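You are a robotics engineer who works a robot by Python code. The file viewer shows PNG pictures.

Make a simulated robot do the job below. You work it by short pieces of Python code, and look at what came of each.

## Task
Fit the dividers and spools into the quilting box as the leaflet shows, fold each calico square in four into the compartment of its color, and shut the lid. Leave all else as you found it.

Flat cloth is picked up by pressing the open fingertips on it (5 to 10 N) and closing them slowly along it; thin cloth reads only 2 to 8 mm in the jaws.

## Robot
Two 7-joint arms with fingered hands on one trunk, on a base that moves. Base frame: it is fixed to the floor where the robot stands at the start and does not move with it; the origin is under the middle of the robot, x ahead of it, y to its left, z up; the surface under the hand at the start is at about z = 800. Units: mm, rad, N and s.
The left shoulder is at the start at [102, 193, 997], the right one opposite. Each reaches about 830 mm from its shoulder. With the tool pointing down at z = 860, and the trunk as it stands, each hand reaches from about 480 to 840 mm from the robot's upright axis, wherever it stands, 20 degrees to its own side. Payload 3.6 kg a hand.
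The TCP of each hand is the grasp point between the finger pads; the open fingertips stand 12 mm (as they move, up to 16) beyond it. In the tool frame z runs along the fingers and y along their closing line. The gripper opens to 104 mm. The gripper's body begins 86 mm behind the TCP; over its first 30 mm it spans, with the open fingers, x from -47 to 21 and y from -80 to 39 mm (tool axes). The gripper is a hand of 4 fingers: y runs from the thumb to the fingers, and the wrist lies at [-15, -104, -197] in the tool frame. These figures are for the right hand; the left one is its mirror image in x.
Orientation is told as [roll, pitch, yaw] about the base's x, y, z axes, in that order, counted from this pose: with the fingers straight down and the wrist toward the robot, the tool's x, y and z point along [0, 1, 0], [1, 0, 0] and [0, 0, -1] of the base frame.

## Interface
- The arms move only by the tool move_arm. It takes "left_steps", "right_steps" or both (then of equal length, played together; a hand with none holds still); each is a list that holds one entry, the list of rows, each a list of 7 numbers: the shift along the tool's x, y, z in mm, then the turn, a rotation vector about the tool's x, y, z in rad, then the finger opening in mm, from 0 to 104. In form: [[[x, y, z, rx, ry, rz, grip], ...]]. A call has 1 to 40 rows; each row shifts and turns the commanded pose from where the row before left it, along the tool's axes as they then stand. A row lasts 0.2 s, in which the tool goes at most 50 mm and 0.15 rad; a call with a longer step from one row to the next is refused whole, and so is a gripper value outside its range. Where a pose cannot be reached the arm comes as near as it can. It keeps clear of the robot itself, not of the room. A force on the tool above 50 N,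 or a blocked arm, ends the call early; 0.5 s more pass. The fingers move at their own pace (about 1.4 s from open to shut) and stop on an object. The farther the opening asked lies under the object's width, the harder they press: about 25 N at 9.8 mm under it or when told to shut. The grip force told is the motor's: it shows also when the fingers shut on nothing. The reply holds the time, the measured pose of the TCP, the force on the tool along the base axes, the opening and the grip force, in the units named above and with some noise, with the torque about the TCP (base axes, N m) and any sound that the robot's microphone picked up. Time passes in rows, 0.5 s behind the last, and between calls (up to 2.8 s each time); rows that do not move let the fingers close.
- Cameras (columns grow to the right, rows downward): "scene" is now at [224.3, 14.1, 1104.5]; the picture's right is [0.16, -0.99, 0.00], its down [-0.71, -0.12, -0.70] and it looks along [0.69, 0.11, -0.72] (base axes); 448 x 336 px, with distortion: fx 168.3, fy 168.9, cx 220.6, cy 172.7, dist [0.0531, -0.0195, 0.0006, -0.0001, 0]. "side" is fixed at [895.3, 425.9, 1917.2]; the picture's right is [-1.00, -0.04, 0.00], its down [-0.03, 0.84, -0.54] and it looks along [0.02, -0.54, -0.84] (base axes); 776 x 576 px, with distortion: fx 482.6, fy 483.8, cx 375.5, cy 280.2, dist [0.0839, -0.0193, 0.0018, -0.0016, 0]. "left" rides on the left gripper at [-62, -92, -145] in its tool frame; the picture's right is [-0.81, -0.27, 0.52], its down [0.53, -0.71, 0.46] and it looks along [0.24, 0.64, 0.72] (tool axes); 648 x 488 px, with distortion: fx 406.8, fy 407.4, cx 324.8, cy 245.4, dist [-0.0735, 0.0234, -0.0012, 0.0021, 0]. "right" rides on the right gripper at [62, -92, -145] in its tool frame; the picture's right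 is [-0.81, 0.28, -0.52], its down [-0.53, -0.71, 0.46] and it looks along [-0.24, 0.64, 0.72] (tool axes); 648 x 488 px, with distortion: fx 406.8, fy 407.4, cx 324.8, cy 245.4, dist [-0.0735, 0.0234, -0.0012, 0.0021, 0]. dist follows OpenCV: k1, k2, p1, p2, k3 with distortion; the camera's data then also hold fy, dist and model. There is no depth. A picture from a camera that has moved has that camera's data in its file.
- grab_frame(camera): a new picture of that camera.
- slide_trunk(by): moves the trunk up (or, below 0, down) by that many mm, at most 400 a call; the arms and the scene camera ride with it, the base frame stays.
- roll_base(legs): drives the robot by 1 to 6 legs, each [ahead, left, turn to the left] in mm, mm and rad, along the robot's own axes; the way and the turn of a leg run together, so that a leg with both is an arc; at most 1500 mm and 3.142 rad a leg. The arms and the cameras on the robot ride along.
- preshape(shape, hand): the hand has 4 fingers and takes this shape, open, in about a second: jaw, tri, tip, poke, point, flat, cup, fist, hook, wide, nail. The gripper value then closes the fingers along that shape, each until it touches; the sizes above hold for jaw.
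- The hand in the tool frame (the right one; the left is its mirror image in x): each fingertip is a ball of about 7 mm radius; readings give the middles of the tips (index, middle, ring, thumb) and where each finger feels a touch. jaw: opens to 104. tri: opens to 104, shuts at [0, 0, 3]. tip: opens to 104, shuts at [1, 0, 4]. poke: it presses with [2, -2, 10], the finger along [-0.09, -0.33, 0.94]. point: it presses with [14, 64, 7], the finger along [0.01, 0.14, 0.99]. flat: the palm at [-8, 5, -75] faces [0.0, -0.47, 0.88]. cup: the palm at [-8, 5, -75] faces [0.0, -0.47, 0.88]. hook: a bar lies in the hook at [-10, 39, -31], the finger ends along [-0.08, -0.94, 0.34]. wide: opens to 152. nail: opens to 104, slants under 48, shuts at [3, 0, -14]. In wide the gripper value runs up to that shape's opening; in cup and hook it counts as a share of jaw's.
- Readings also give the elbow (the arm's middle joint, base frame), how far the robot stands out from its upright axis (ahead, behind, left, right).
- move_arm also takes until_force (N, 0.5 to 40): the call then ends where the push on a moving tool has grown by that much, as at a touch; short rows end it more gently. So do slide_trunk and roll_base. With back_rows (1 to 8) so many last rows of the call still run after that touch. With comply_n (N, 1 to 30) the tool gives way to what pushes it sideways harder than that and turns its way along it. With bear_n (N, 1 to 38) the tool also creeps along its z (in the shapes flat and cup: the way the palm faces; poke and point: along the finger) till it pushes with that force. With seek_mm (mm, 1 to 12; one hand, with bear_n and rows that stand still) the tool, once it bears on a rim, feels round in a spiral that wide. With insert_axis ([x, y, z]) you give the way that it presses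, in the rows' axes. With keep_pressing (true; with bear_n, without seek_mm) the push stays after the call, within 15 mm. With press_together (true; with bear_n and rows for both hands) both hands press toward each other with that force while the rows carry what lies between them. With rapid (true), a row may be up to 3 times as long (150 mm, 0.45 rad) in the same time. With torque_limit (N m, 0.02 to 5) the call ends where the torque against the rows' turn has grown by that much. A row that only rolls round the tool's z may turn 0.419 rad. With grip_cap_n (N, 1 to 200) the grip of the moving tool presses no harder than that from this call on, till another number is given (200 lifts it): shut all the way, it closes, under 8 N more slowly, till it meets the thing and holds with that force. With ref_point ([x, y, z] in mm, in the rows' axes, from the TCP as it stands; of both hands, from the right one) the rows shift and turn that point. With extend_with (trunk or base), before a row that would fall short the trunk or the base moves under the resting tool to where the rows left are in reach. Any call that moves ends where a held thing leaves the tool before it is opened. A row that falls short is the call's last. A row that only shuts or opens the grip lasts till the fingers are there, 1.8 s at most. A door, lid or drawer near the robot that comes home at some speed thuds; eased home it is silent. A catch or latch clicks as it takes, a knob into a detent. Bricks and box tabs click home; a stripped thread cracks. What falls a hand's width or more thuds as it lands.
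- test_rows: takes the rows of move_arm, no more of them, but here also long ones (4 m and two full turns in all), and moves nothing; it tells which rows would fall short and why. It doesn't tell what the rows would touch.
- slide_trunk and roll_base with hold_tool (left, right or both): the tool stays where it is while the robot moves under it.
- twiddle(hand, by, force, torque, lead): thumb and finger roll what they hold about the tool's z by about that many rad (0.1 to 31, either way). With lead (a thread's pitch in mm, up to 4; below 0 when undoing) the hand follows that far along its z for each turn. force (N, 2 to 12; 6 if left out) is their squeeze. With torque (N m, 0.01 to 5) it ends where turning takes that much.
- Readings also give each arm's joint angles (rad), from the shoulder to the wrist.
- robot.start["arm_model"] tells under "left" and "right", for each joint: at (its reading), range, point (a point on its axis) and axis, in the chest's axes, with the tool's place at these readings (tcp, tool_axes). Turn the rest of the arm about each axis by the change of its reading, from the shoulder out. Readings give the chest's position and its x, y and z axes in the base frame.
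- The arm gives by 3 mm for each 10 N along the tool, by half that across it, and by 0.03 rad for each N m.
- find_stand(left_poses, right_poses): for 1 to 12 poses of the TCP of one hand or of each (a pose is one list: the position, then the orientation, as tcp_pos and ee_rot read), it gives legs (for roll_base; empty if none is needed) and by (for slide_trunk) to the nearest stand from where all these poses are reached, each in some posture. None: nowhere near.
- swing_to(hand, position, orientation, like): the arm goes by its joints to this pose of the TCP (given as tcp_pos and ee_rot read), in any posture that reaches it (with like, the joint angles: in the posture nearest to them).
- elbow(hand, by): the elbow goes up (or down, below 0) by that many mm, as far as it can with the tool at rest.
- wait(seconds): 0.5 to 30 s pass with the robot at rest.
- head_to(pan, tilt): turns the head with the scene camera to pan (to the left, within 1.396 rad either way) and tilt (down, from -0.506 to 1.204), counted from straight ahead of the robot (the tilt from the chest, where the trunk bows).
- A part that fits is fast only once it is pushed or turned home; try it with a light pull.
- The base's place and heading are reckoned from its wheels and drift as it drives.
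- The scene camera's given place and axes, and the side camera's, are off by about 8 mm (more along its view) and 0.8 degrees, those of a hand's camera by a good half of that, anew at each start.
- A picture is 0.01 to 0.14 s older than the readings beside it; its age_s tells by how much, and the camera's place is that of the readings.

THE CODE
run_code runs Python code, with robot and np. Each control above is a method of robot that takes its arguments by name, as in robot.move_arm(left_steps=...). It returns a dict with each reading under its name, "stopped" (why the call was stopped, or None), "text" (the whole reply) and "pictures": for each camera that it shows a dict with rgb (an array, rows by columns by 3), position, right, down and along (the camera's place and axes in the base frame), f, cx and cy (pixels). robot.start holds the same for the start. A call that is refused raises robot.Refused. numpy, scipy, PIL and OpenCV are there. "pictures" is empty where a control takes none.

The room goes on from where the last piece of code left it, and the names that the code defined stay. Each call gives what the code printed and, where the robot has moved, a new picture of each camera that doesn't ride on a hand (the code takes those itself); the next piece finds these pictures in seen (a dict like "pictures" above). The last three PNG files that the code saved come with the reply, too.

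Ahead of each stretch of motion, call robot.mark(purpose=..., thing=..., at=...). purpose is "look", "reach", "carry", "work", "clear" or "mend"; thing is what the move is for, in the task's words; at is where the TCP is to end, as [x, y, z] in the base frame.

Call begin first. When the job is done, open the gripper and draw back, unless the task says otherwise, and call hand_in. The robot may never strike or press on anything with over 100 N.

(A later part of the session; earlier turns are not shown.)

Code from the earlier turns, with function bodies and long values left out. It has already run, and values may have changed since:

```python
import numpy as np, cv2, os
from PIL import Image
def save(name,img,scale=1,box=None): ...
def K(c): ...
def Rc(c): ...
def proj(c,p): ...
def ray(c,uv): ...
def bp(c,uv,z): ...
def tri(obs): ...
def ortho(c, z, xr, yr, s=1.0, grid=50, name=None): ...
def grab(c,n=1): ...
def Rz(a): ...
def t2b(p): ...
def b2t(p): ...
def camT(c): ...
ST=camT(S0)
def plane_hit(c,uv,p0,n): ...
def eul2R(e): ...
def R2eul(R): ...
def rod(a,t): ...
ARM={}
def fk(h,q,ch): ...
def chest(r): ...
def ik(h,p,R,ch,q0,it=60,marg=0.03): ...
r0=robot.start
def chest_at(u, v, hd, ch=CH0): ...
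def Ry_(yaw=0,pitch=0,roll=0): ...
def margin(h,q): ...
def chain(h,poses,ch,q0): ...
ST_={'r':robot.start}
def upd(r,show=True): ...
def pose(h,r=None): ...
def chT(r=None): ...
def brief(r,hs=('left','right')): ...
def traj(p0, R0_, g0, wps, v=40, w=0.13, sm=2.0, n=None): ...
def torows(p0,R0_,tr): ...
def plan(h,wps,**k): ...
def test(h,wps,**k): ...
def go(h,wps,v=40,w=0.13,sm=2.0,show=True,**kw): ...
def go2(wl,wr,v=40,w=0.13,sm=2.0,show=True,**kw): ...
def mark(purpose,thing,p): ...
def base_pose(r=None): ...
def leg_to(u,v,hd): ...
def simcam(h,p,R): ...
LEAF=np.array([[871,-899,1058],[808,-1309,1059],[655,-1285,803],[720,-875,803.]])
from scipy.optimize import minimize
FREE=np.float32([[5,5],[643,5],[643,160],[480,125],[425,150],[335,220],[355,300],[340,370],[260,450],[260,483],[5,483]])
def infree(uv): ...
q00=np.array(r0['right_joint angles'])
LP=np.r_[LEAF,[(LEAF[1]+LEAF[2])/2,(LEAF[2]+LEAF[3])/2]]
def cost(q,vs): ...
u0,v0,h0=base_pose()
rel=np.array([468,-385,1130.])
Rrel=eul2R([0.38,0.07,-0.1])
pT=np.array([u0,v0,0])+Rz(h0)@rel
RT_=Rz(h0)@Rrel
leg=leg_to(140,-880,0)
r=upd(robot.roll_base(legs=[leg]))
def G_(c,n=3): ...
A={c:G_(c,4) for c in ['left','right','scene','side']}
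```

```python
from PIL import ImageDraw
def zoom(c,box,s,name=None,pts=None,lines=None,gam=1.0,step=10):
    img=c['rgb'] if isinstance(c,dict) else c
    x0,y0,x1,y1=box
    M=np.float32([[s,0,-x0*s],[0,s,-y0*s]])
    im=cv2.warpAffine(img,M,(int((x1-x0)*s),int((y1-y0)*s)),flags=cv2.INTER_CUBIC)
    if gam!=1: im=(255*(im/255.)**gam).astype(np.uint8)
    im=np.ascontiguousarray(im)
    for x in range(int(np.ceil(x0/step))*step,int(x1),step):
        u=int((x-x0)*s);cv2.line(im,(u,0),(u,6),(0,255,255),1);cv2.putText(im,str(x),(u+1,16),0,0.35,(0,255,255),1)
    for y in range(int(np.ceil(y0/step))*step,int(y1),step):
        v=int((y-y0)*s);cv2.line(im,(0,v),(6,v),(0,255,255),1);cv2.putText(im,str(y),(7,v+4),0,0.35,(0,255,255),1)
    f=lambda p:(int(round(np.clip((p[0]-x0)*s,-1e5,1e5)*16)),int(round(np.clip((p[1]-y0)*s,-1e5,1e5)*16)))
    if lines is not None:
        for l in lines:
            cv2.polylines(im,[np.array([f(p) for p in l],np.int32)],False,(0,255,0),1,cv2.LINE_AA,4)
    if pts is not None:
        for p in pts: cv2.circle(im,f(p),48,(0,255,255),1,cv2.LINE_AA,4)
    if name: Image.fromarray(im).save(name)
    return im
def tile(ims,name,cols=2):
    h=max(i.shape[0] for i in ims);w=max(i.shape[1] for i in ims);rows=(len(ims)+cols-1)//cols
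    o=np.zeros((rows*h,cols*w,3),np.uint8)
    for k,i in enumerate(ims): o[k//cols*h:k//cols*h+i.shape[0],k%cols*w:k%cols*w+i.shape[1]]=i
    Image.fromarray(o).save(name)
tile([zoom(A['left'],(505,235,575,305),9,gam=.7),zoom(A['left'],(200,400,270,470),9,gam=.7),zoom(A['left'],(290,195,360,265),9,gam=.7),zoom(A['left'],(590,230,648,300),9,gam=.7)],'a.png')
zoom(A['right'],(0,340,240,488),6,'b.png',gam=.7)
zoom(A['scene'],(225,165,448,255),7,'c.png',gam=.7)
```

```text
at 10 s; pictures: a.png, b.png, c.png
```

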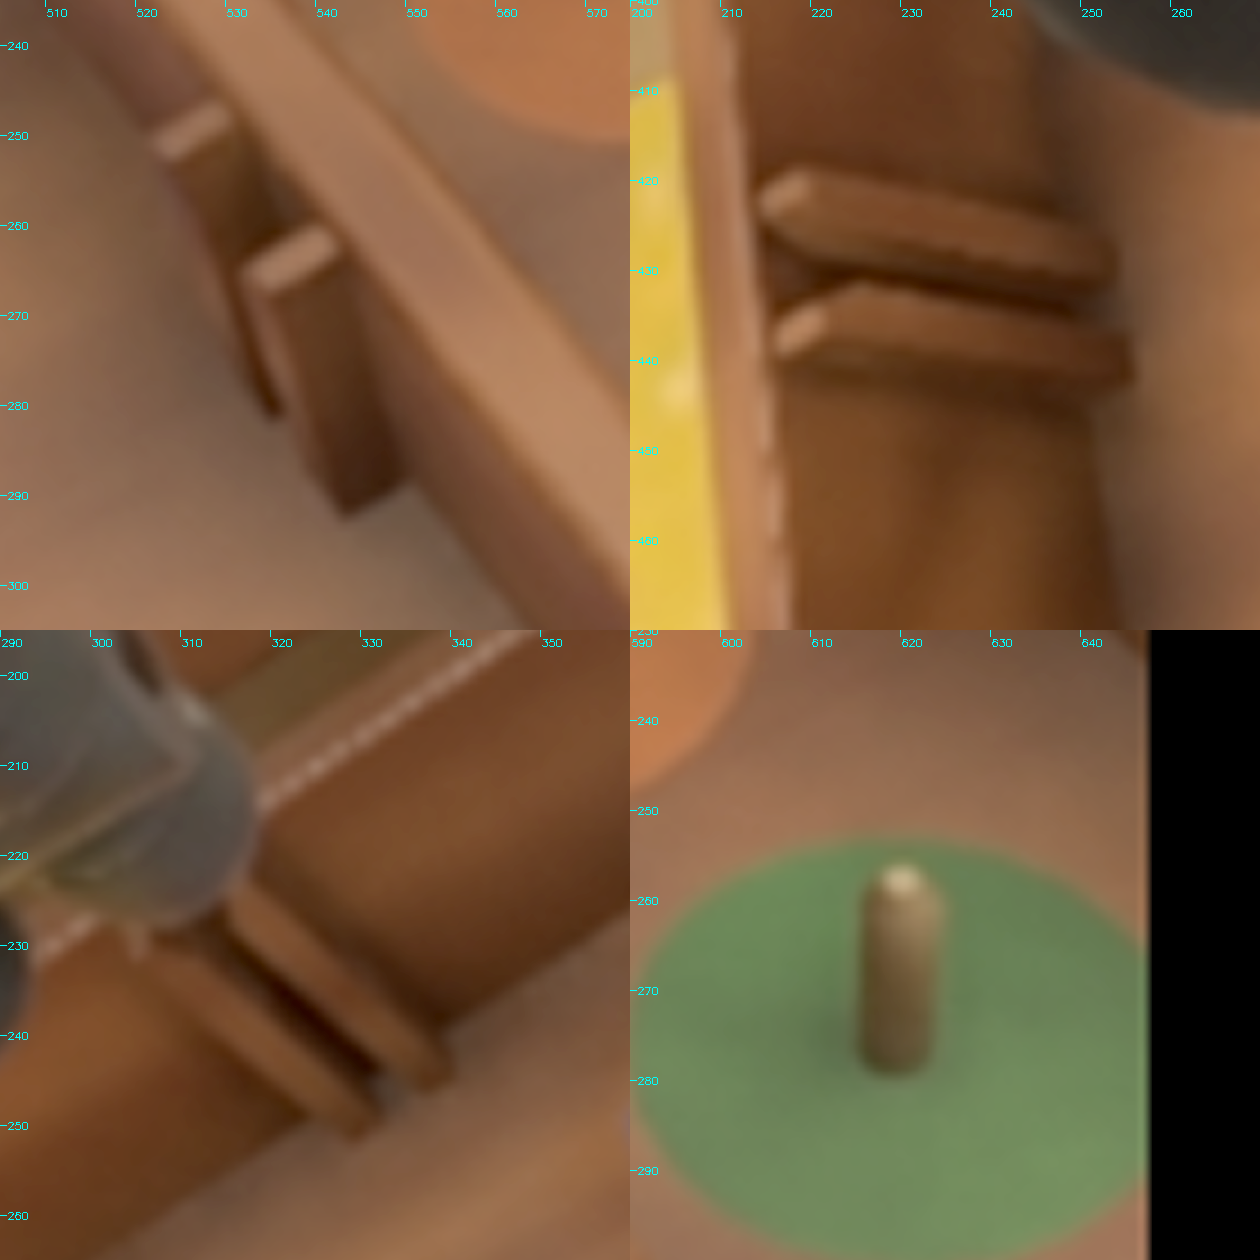

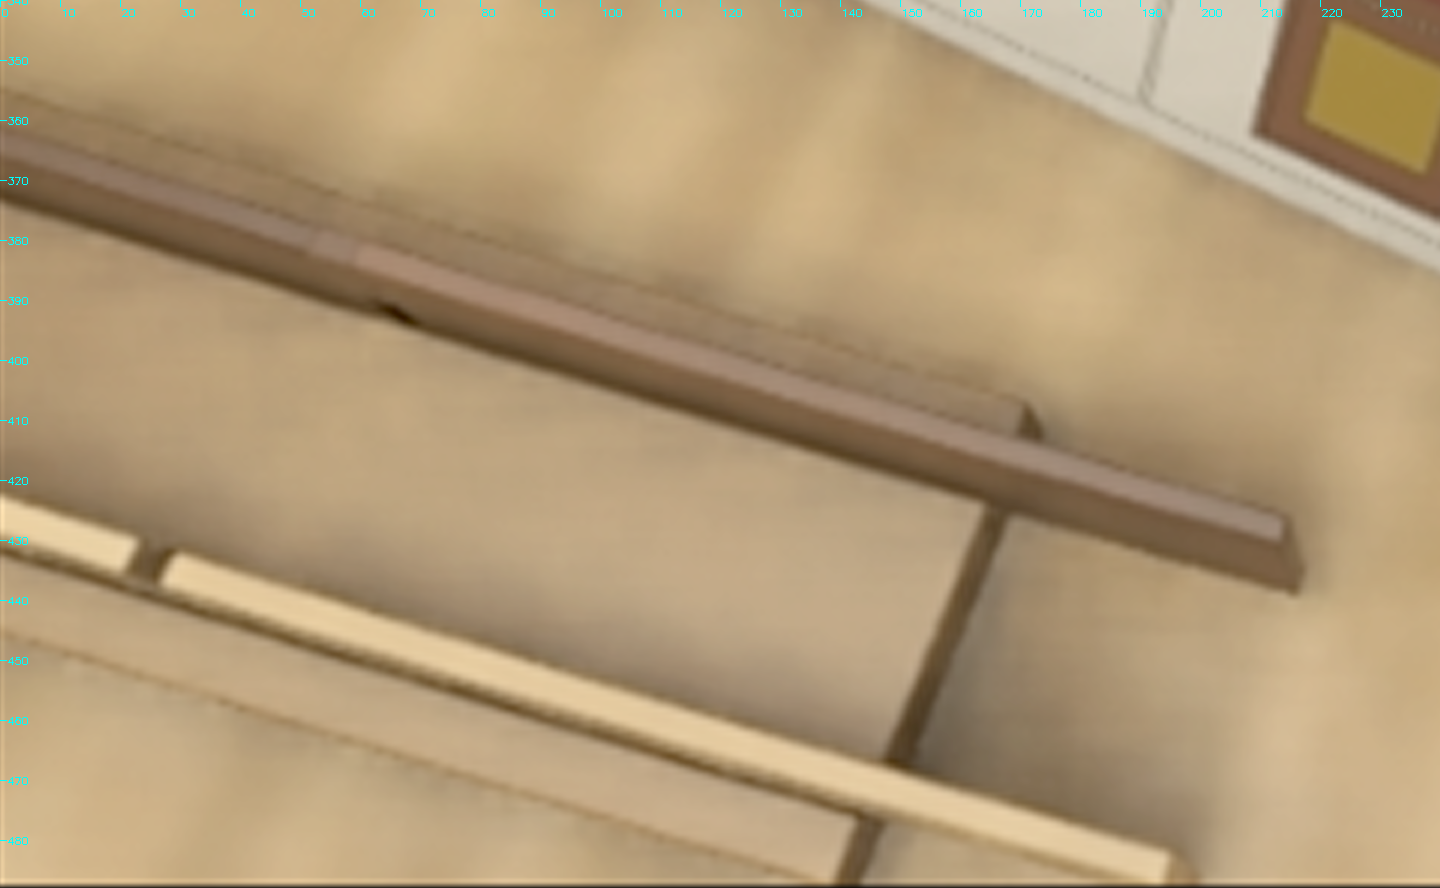

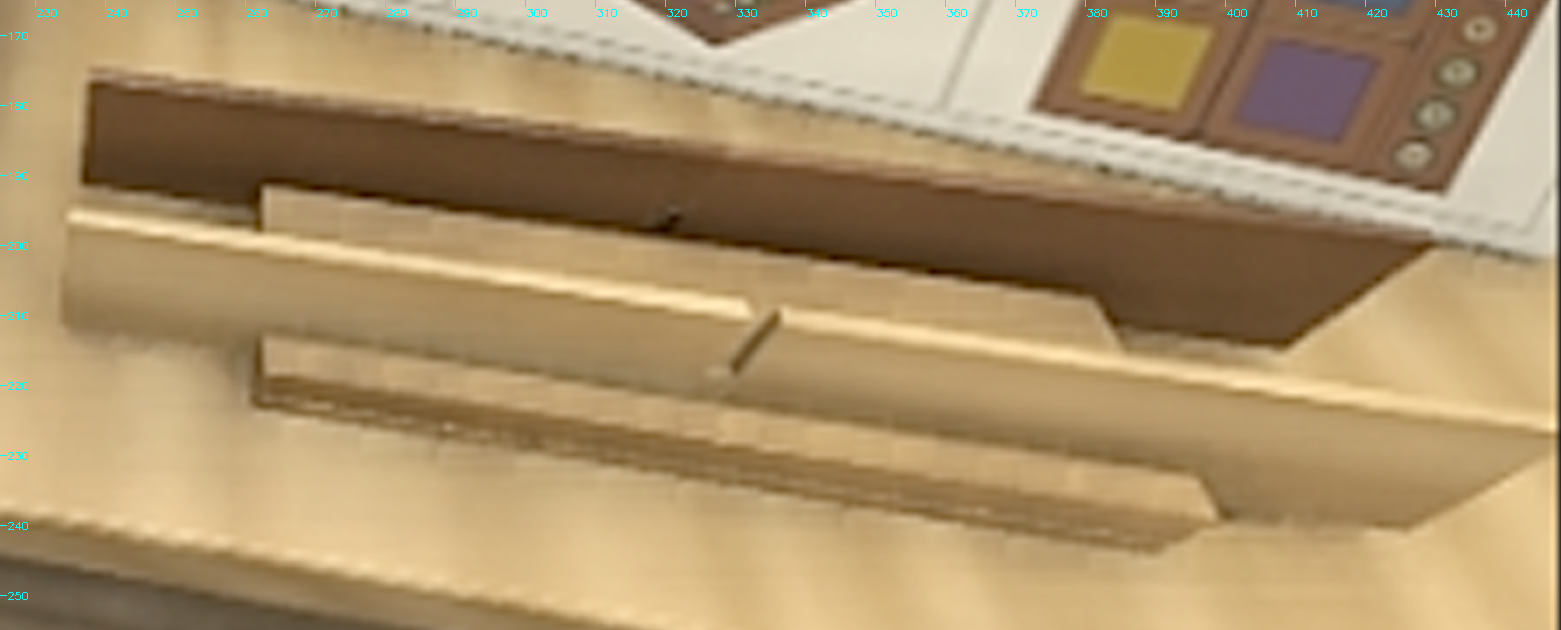

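```python
sc,rc,lc,sd=A['scene'],A['right'],A['left'],A['side']
print('light notch',tri([(sc,(334,209.2)),(rc,(24,433.7))]))
print('light right',tri([(sc,(448,225.5)),(rc,(194.5,484))]))
print('dark right',tri([(sc,(430,198.3)),(rc,(213.5,428))]))
print('side light notch',tri([(sc,(334,209.2)),(ST,(413.6,131.8))]))
for z in (855,860):
    print(z,'scene',bp(sc,[(234.5,195.7),(334,209.2),(448,225.5),(238,175.7),(430,198.3)],z))
    print('right',bp(rc,[(24,433.7),(194.5,484),(55,381.7),(213.5,428)],z))
print('left labels',bp(lc,[(361.5,249),(445,197),(497,273),(396,330),(420,383.5),(535,325.5),(625,459)],808))
print('side labels',bp(ST,[(345,238.2),(381.3,231.2),(390.3,260.5),(352.5,268)],808))
print('ribs',bp(lc,[(526,249.5),(537,263.5),(217,422),(218.5,436.5)],860))
zoom(lc,(330,60,648,488),3.3,'a.png',gam=.8,step=20)
zoom(sc,(0,80,250,220),6,'b.png',gam=.8)
```

```text
light notch (array([  564.281, -1018.005,   856.365]), array([0.2, 0.2]))
light right (array([  565.619, -1184.22 ,   854.116]), array([1.8, 1.8]))
dark right (array([  615.975, -1184.66 ,   857.244]), array([1.4, 1.4]))
side light notch (array([  562.918, -1017.596,   860.876]), array([2.3, 2.3]))
855 scene [[  562.553  -851.91    855.   ]
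 [  565.56  -1018.804   855.   ]
 [  566.644 -1182.494   855.   ]
 [  613.327  -852.873   855.   ]
 [  619.669 -1187.295   855.   ]]
right [[  564.146 -1017.461   855.   ]
 [  564.002 -1185.152   855.   ]
 [  615.204 -1018.151   855.   ]
 [  615.061 -1185.103   855.   ]]
860 scene [[  558.814  -852.069   860.   ]
 [  561.761 -1015.606   860.   ]
 [  562.823 -1176.003   860.   ]
 [  608.567  -853.012   860.   ]
 [  614.781 -1180.709   860.   ]]
right [[  563.935 -1020.014   860.   ]
 [  563.792 -1185.791   860.   ]
 [  614.41  -1020.696   860.   ]
 [  614.269 -1185.743   860.   ]]
left labels [[ 870.936 -582.074  808.   ]
 [ 871.223 -693.856  808.   ]
 [ 760.201 -693.829  808.   ]
 [ 758.947 -581.465  808.   ]
 [ 700.157 -582.262  808.   ]
 [ 700.032 -695.58   808.   ]
 [ 588.683 -695.573  808.   ]]
side labels [[ 860.356 -690.595  808.   ]
 [ 751.8   -691.049  808.   ]
 [ 752.424 -583.4    808.   ]
 [ 861.114 -583.367  808.   ]]
ribs [[ 740.264 -719.931  860.   ]
 [ 725.075 -720.053  860.   ]
 [ 736.775 -383.218  860.   ]
 [ 721.968 -383.184  860.   ]]
at 10 s; pictures: a.png, b.png
```

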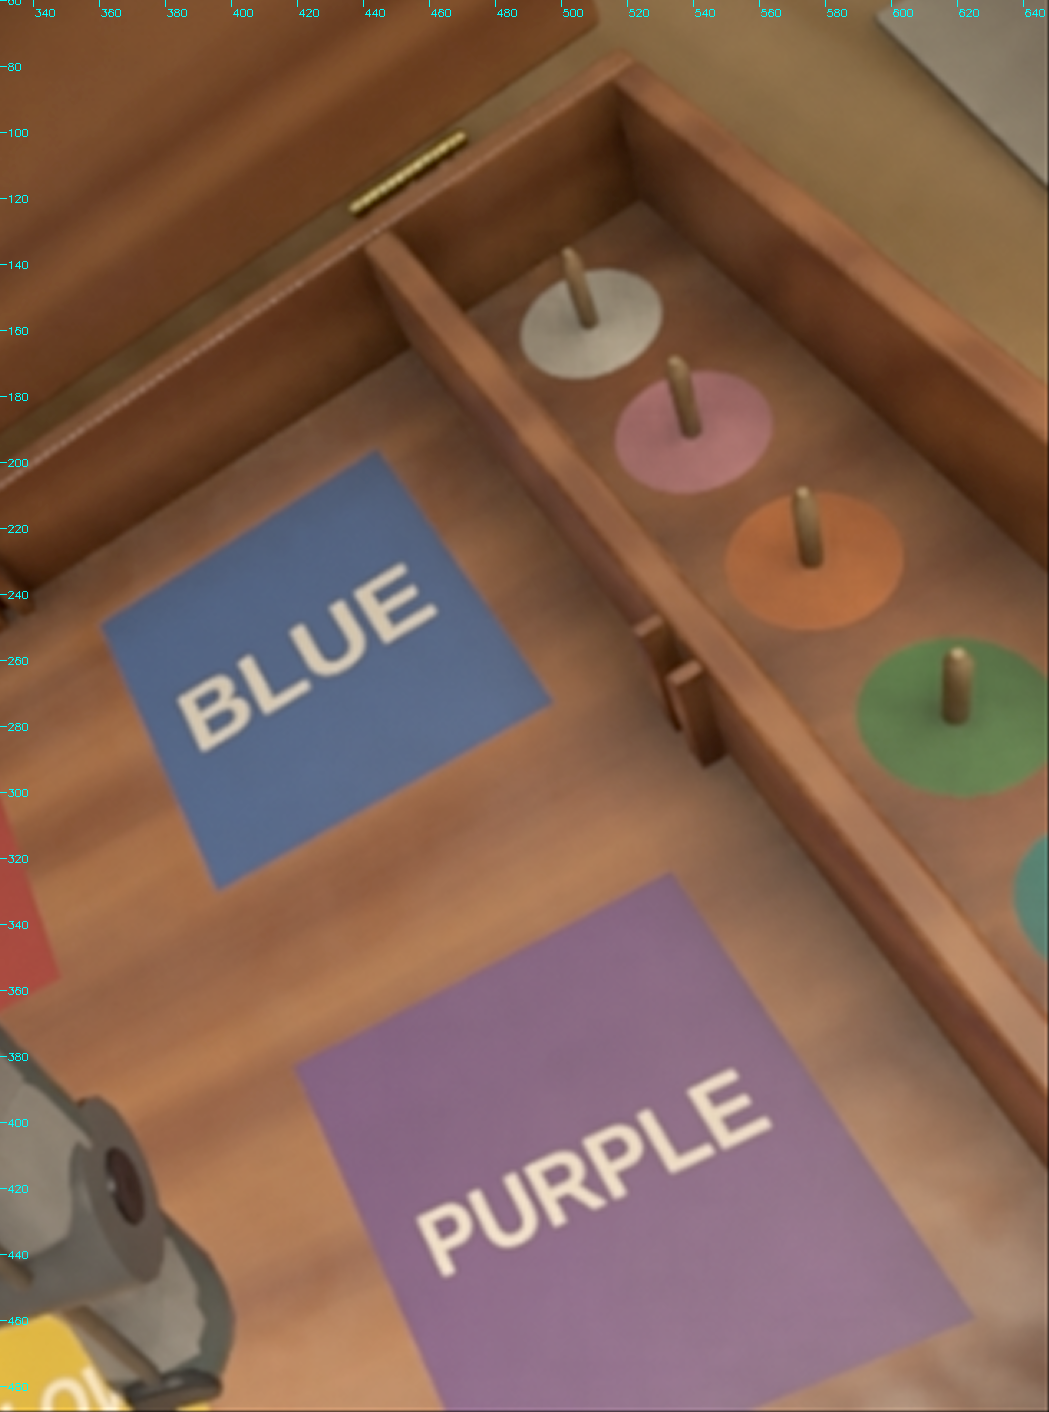

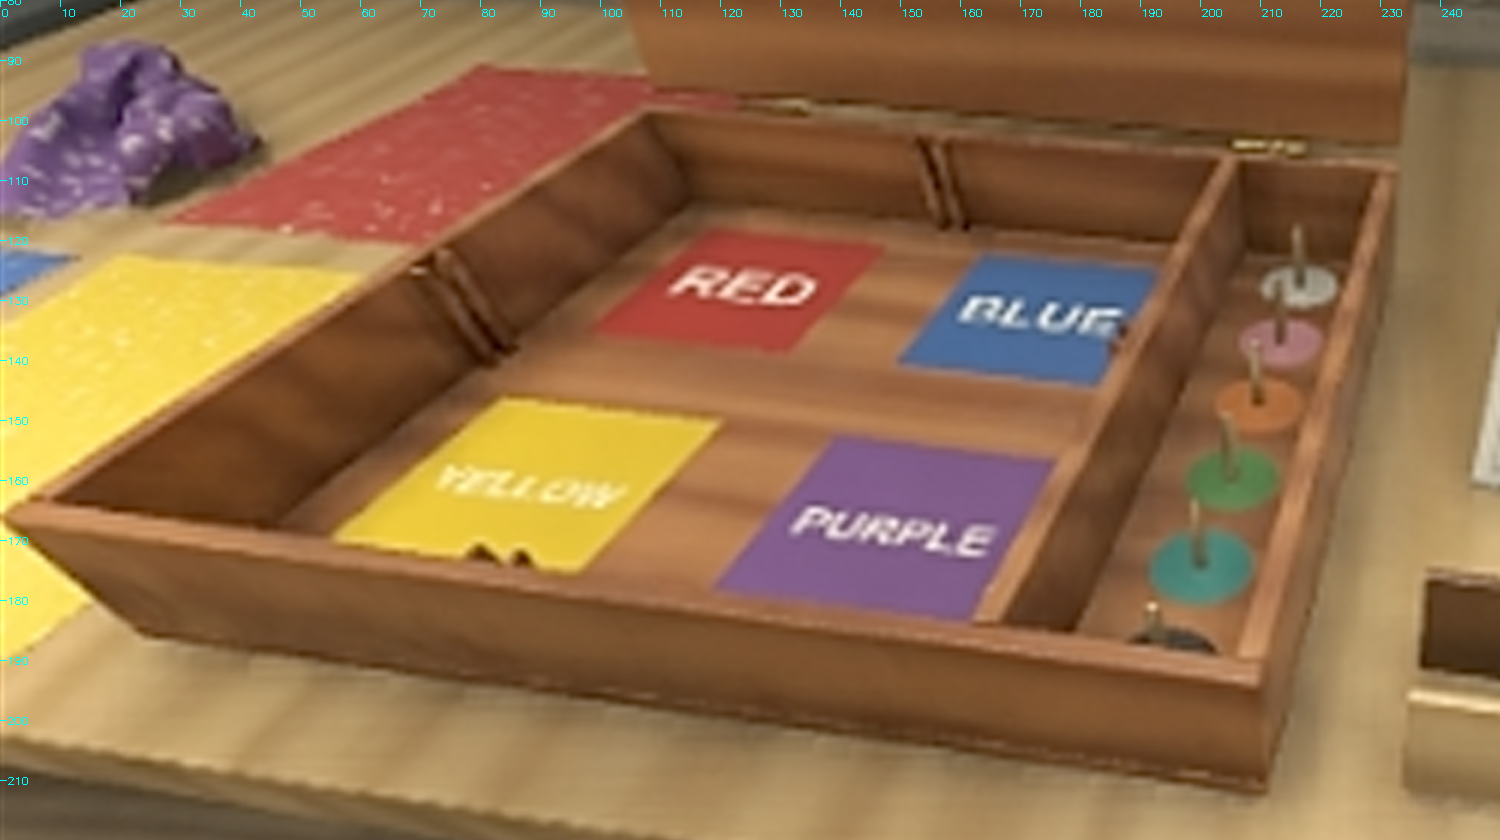

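```python
for off in (20,35,45,55):
    c=simcam('left',(564,-1018-off,838),Ry_())
    print(off,proj(c,[(564,-1184.5,856),(564,-1184.5,800),(564,-1018-off,838)]).round(0).tolist())
test('left',[((615,-790,985),Ry_(),60),((564,-1063,900),Ry_(),34),((564,-1063,838),Ry_(),34)])
mark('reach','light divider',(564,-1063,838))
go('left',[((615,-790,985),Ry_(),60)])
L1=G_('left',4);save('a.png',L1['rgb'],2)
```

```text
20 [[652.0, 89.0], [642.0, 184.0], [324.0, 322.0]]
35 [[610.0, 116.0], [610.0, 203.0], [324.0, 322.0]]
45 [[582.0, 133.0], [589.0, 216.0], [324.0, 322.0]]
55 [[556.0, 149.0], [568.0, 228.0], [324.0, 322.0]]
16 rows: every row is in reach
left fingertips at the last pose, as now bent (base frame): [[886.0, -862.0, 835.0], [883.0, -846.0, 834.0], [879.0, -829.0, 838.0], [772.0, -888.0, 836.0]]
t 12.3 stopped: None
  left [ 616.2 -789.8  984.9] [ 0.001 -0.001  0.003] F [ 0.8  0.1 -0.3] M [ 0.01 -0.02 -0.01] w 62.9 gf 2.7 q [ 2.54  0.68 -1.21  2.17  1.43 -1.82  1.41]
  | left joints allow a turn about the tool's z of: [3.316, -1.222]
at 12 s; pictures: scene, side, a.png
```

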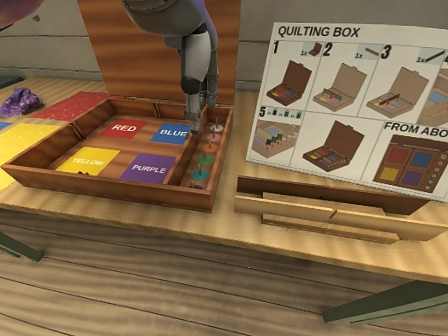

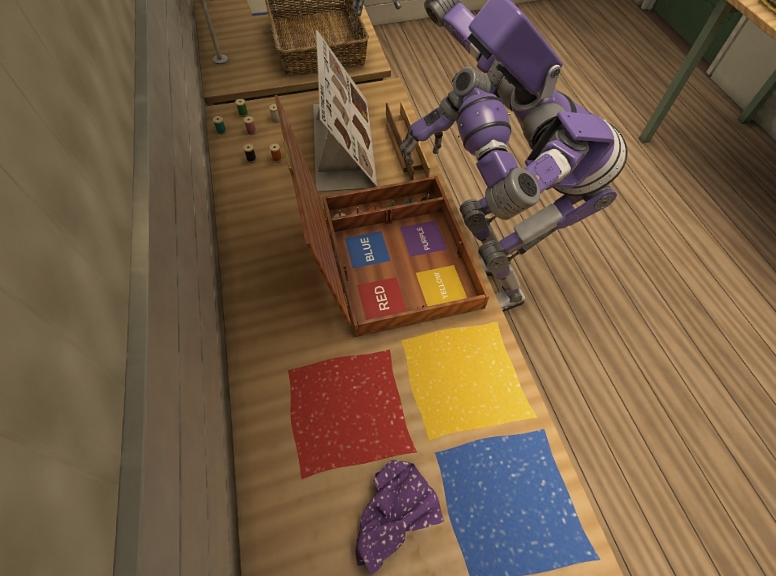

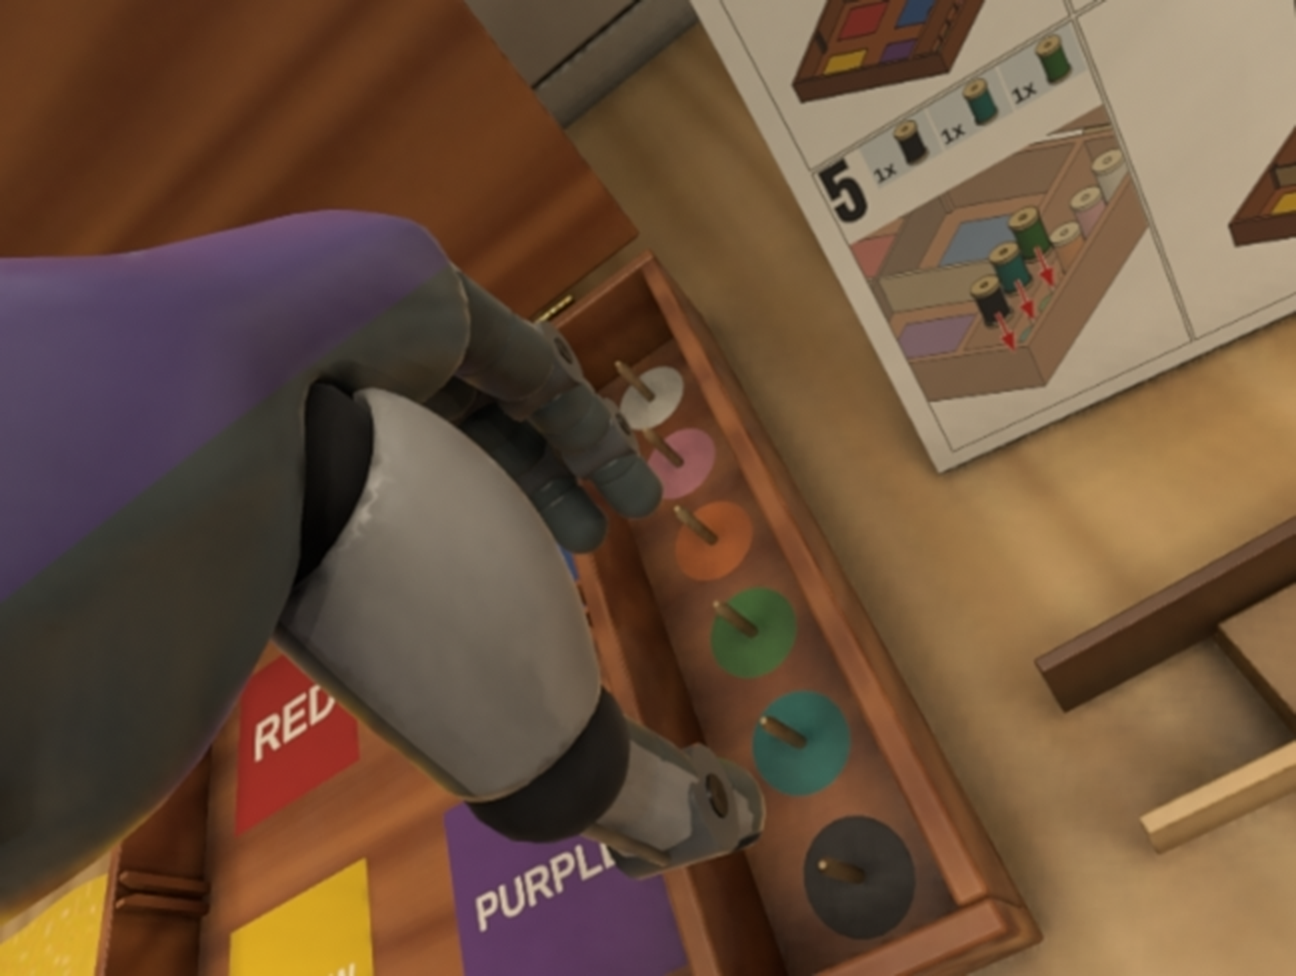

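```python
go('left',[((570,-1030,920),Ry_(),36),((564,-1063,884),Ry_(),34)])
print(ST_['r']['left_fingertips'])
L2=G_('left',4);RL2=ST_['r'];save('a.png',L2['rgb'],2)
R2=G_('right',4);save('b.png',R2['rgb'],2)
```

```text
t 14.8 stopped: None
  left [  562.5 -1062.8   885.6] [-0.002  0.003 -0.002] F [ 0.5 -0.4  0.2] M [ 0.   -0.03  0.  ] w 35.9 gf 0.0 q [ 2.64 -0.2  -1.57  1.76  1.34 -1.65  1.93]
  | left joints allow a turn about the tool's z of: [2.967, -0.524]
[[-5.9, 23.8, 4.1], [10.7, 23.8, 3.6], [26.7, 24.6, -0.2], [0.2, -25.3, 2.1]]
at 15 s; pictures: scene, side, a.png, b.png
```

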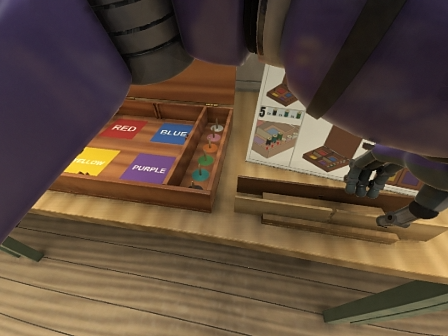

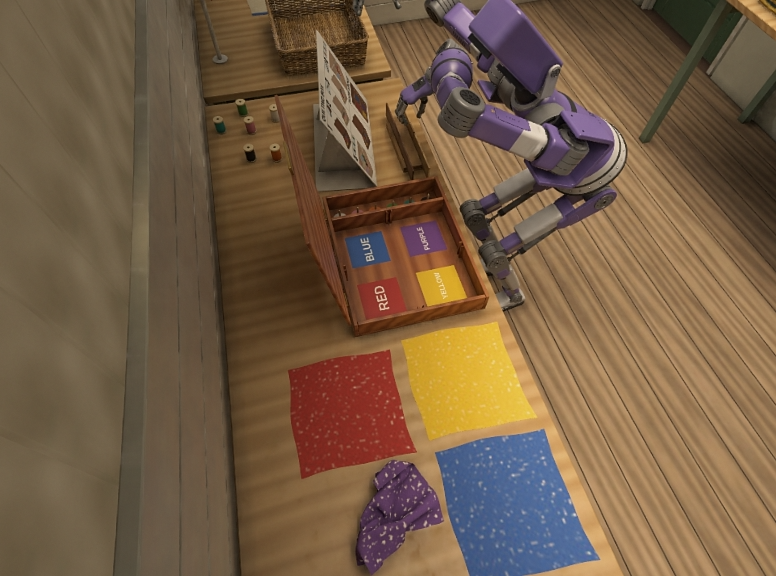

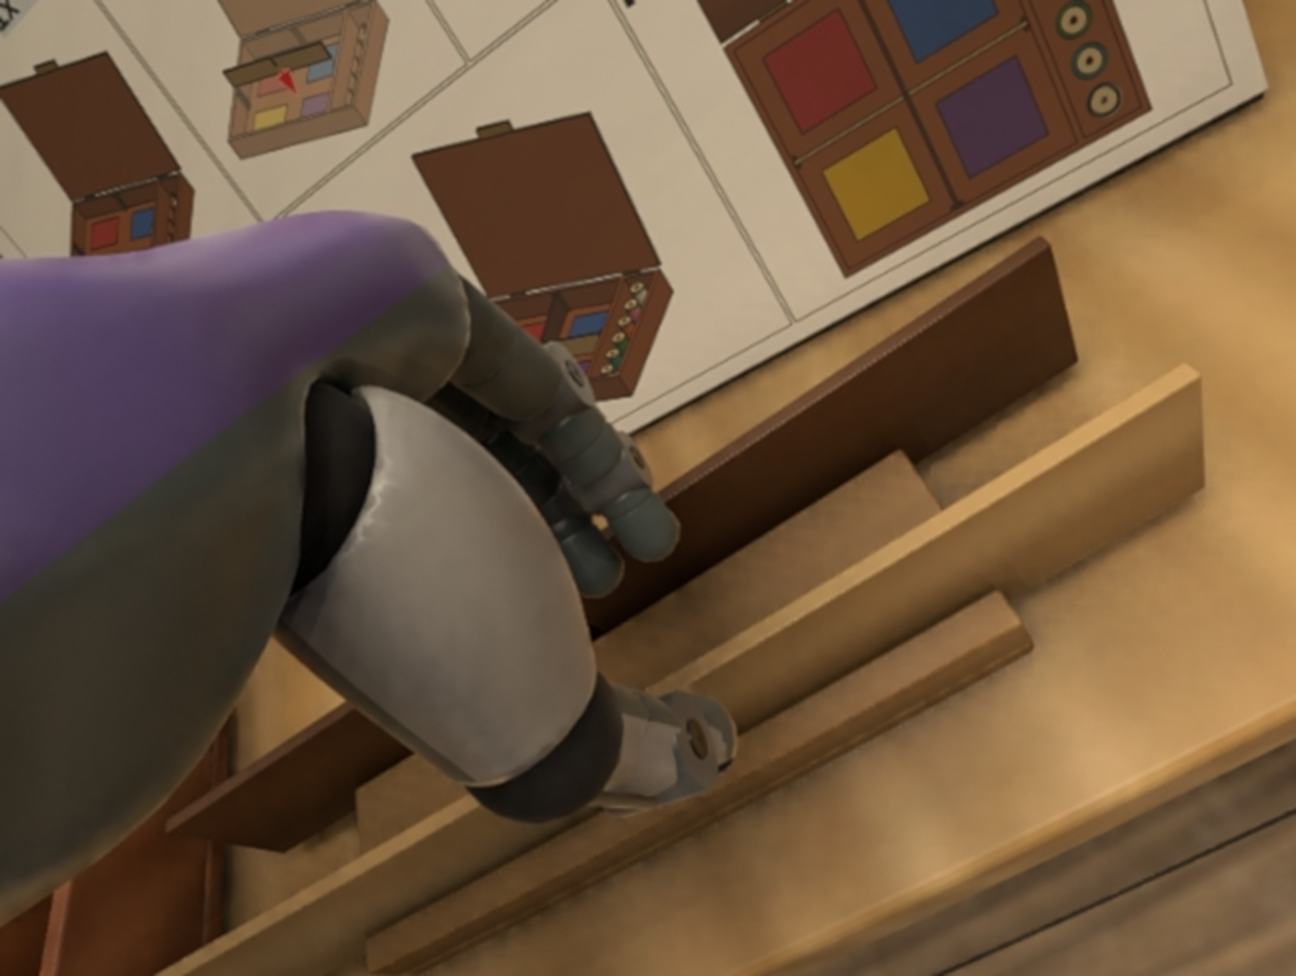

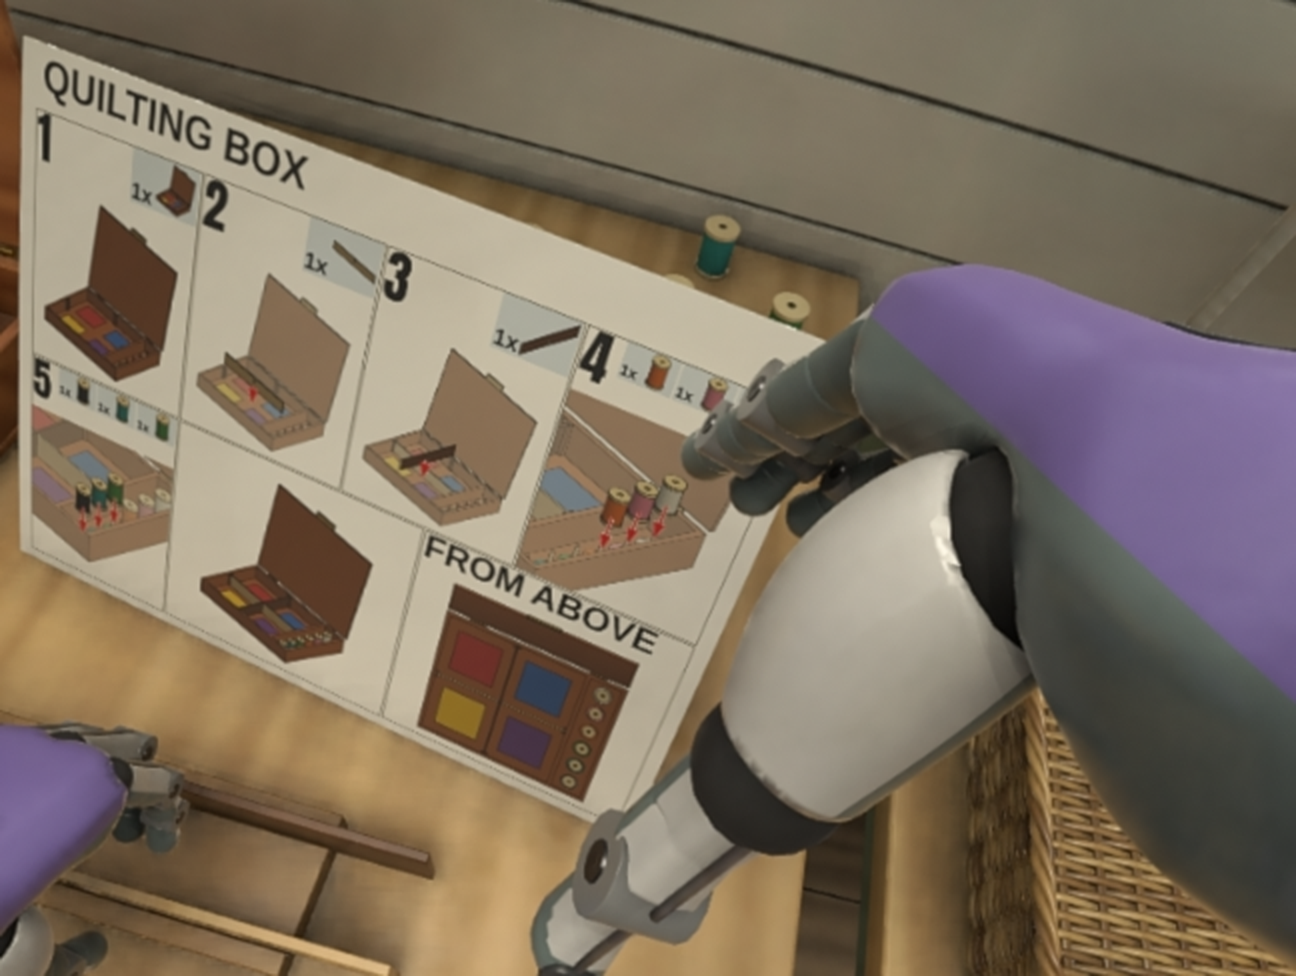

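```python
def zs(c,cs,name,r=14,s=11,cols=4,gam=.7,pts=None):
    tile([zoom(c,(x-r,y-r,x+r,y+r),s,gam=gam,step=5,pts=pts) for x,y in cs],name,cols)
zs(L1,[(520,332),(533,354),(573,410),(580,424),(470,235),(324,128),(498,452),(518,468),(62,445),(183,430),(119,416),(223,407),(310,182),(340,255),(382,361),(413,433)],'a.png')
zs(L2,[(522,121),(538,180),(595,186),(601,244),(85,414),(140,425),(633,46),(452,227),(423,137),(396,161),(234,31),(500,296)],'b.png')
zs(A['left'],[(361,249),(445,197),(497,273),(396,330),(420,383),(535,325),(625,459),(348,356),(518,80),(503,137),(535,170),(574,209),(511,67),(321,276),(276,454),(441,133)],'c.png')
```

```text
at 15 s; pictures: a.png, b.png, c.png
```

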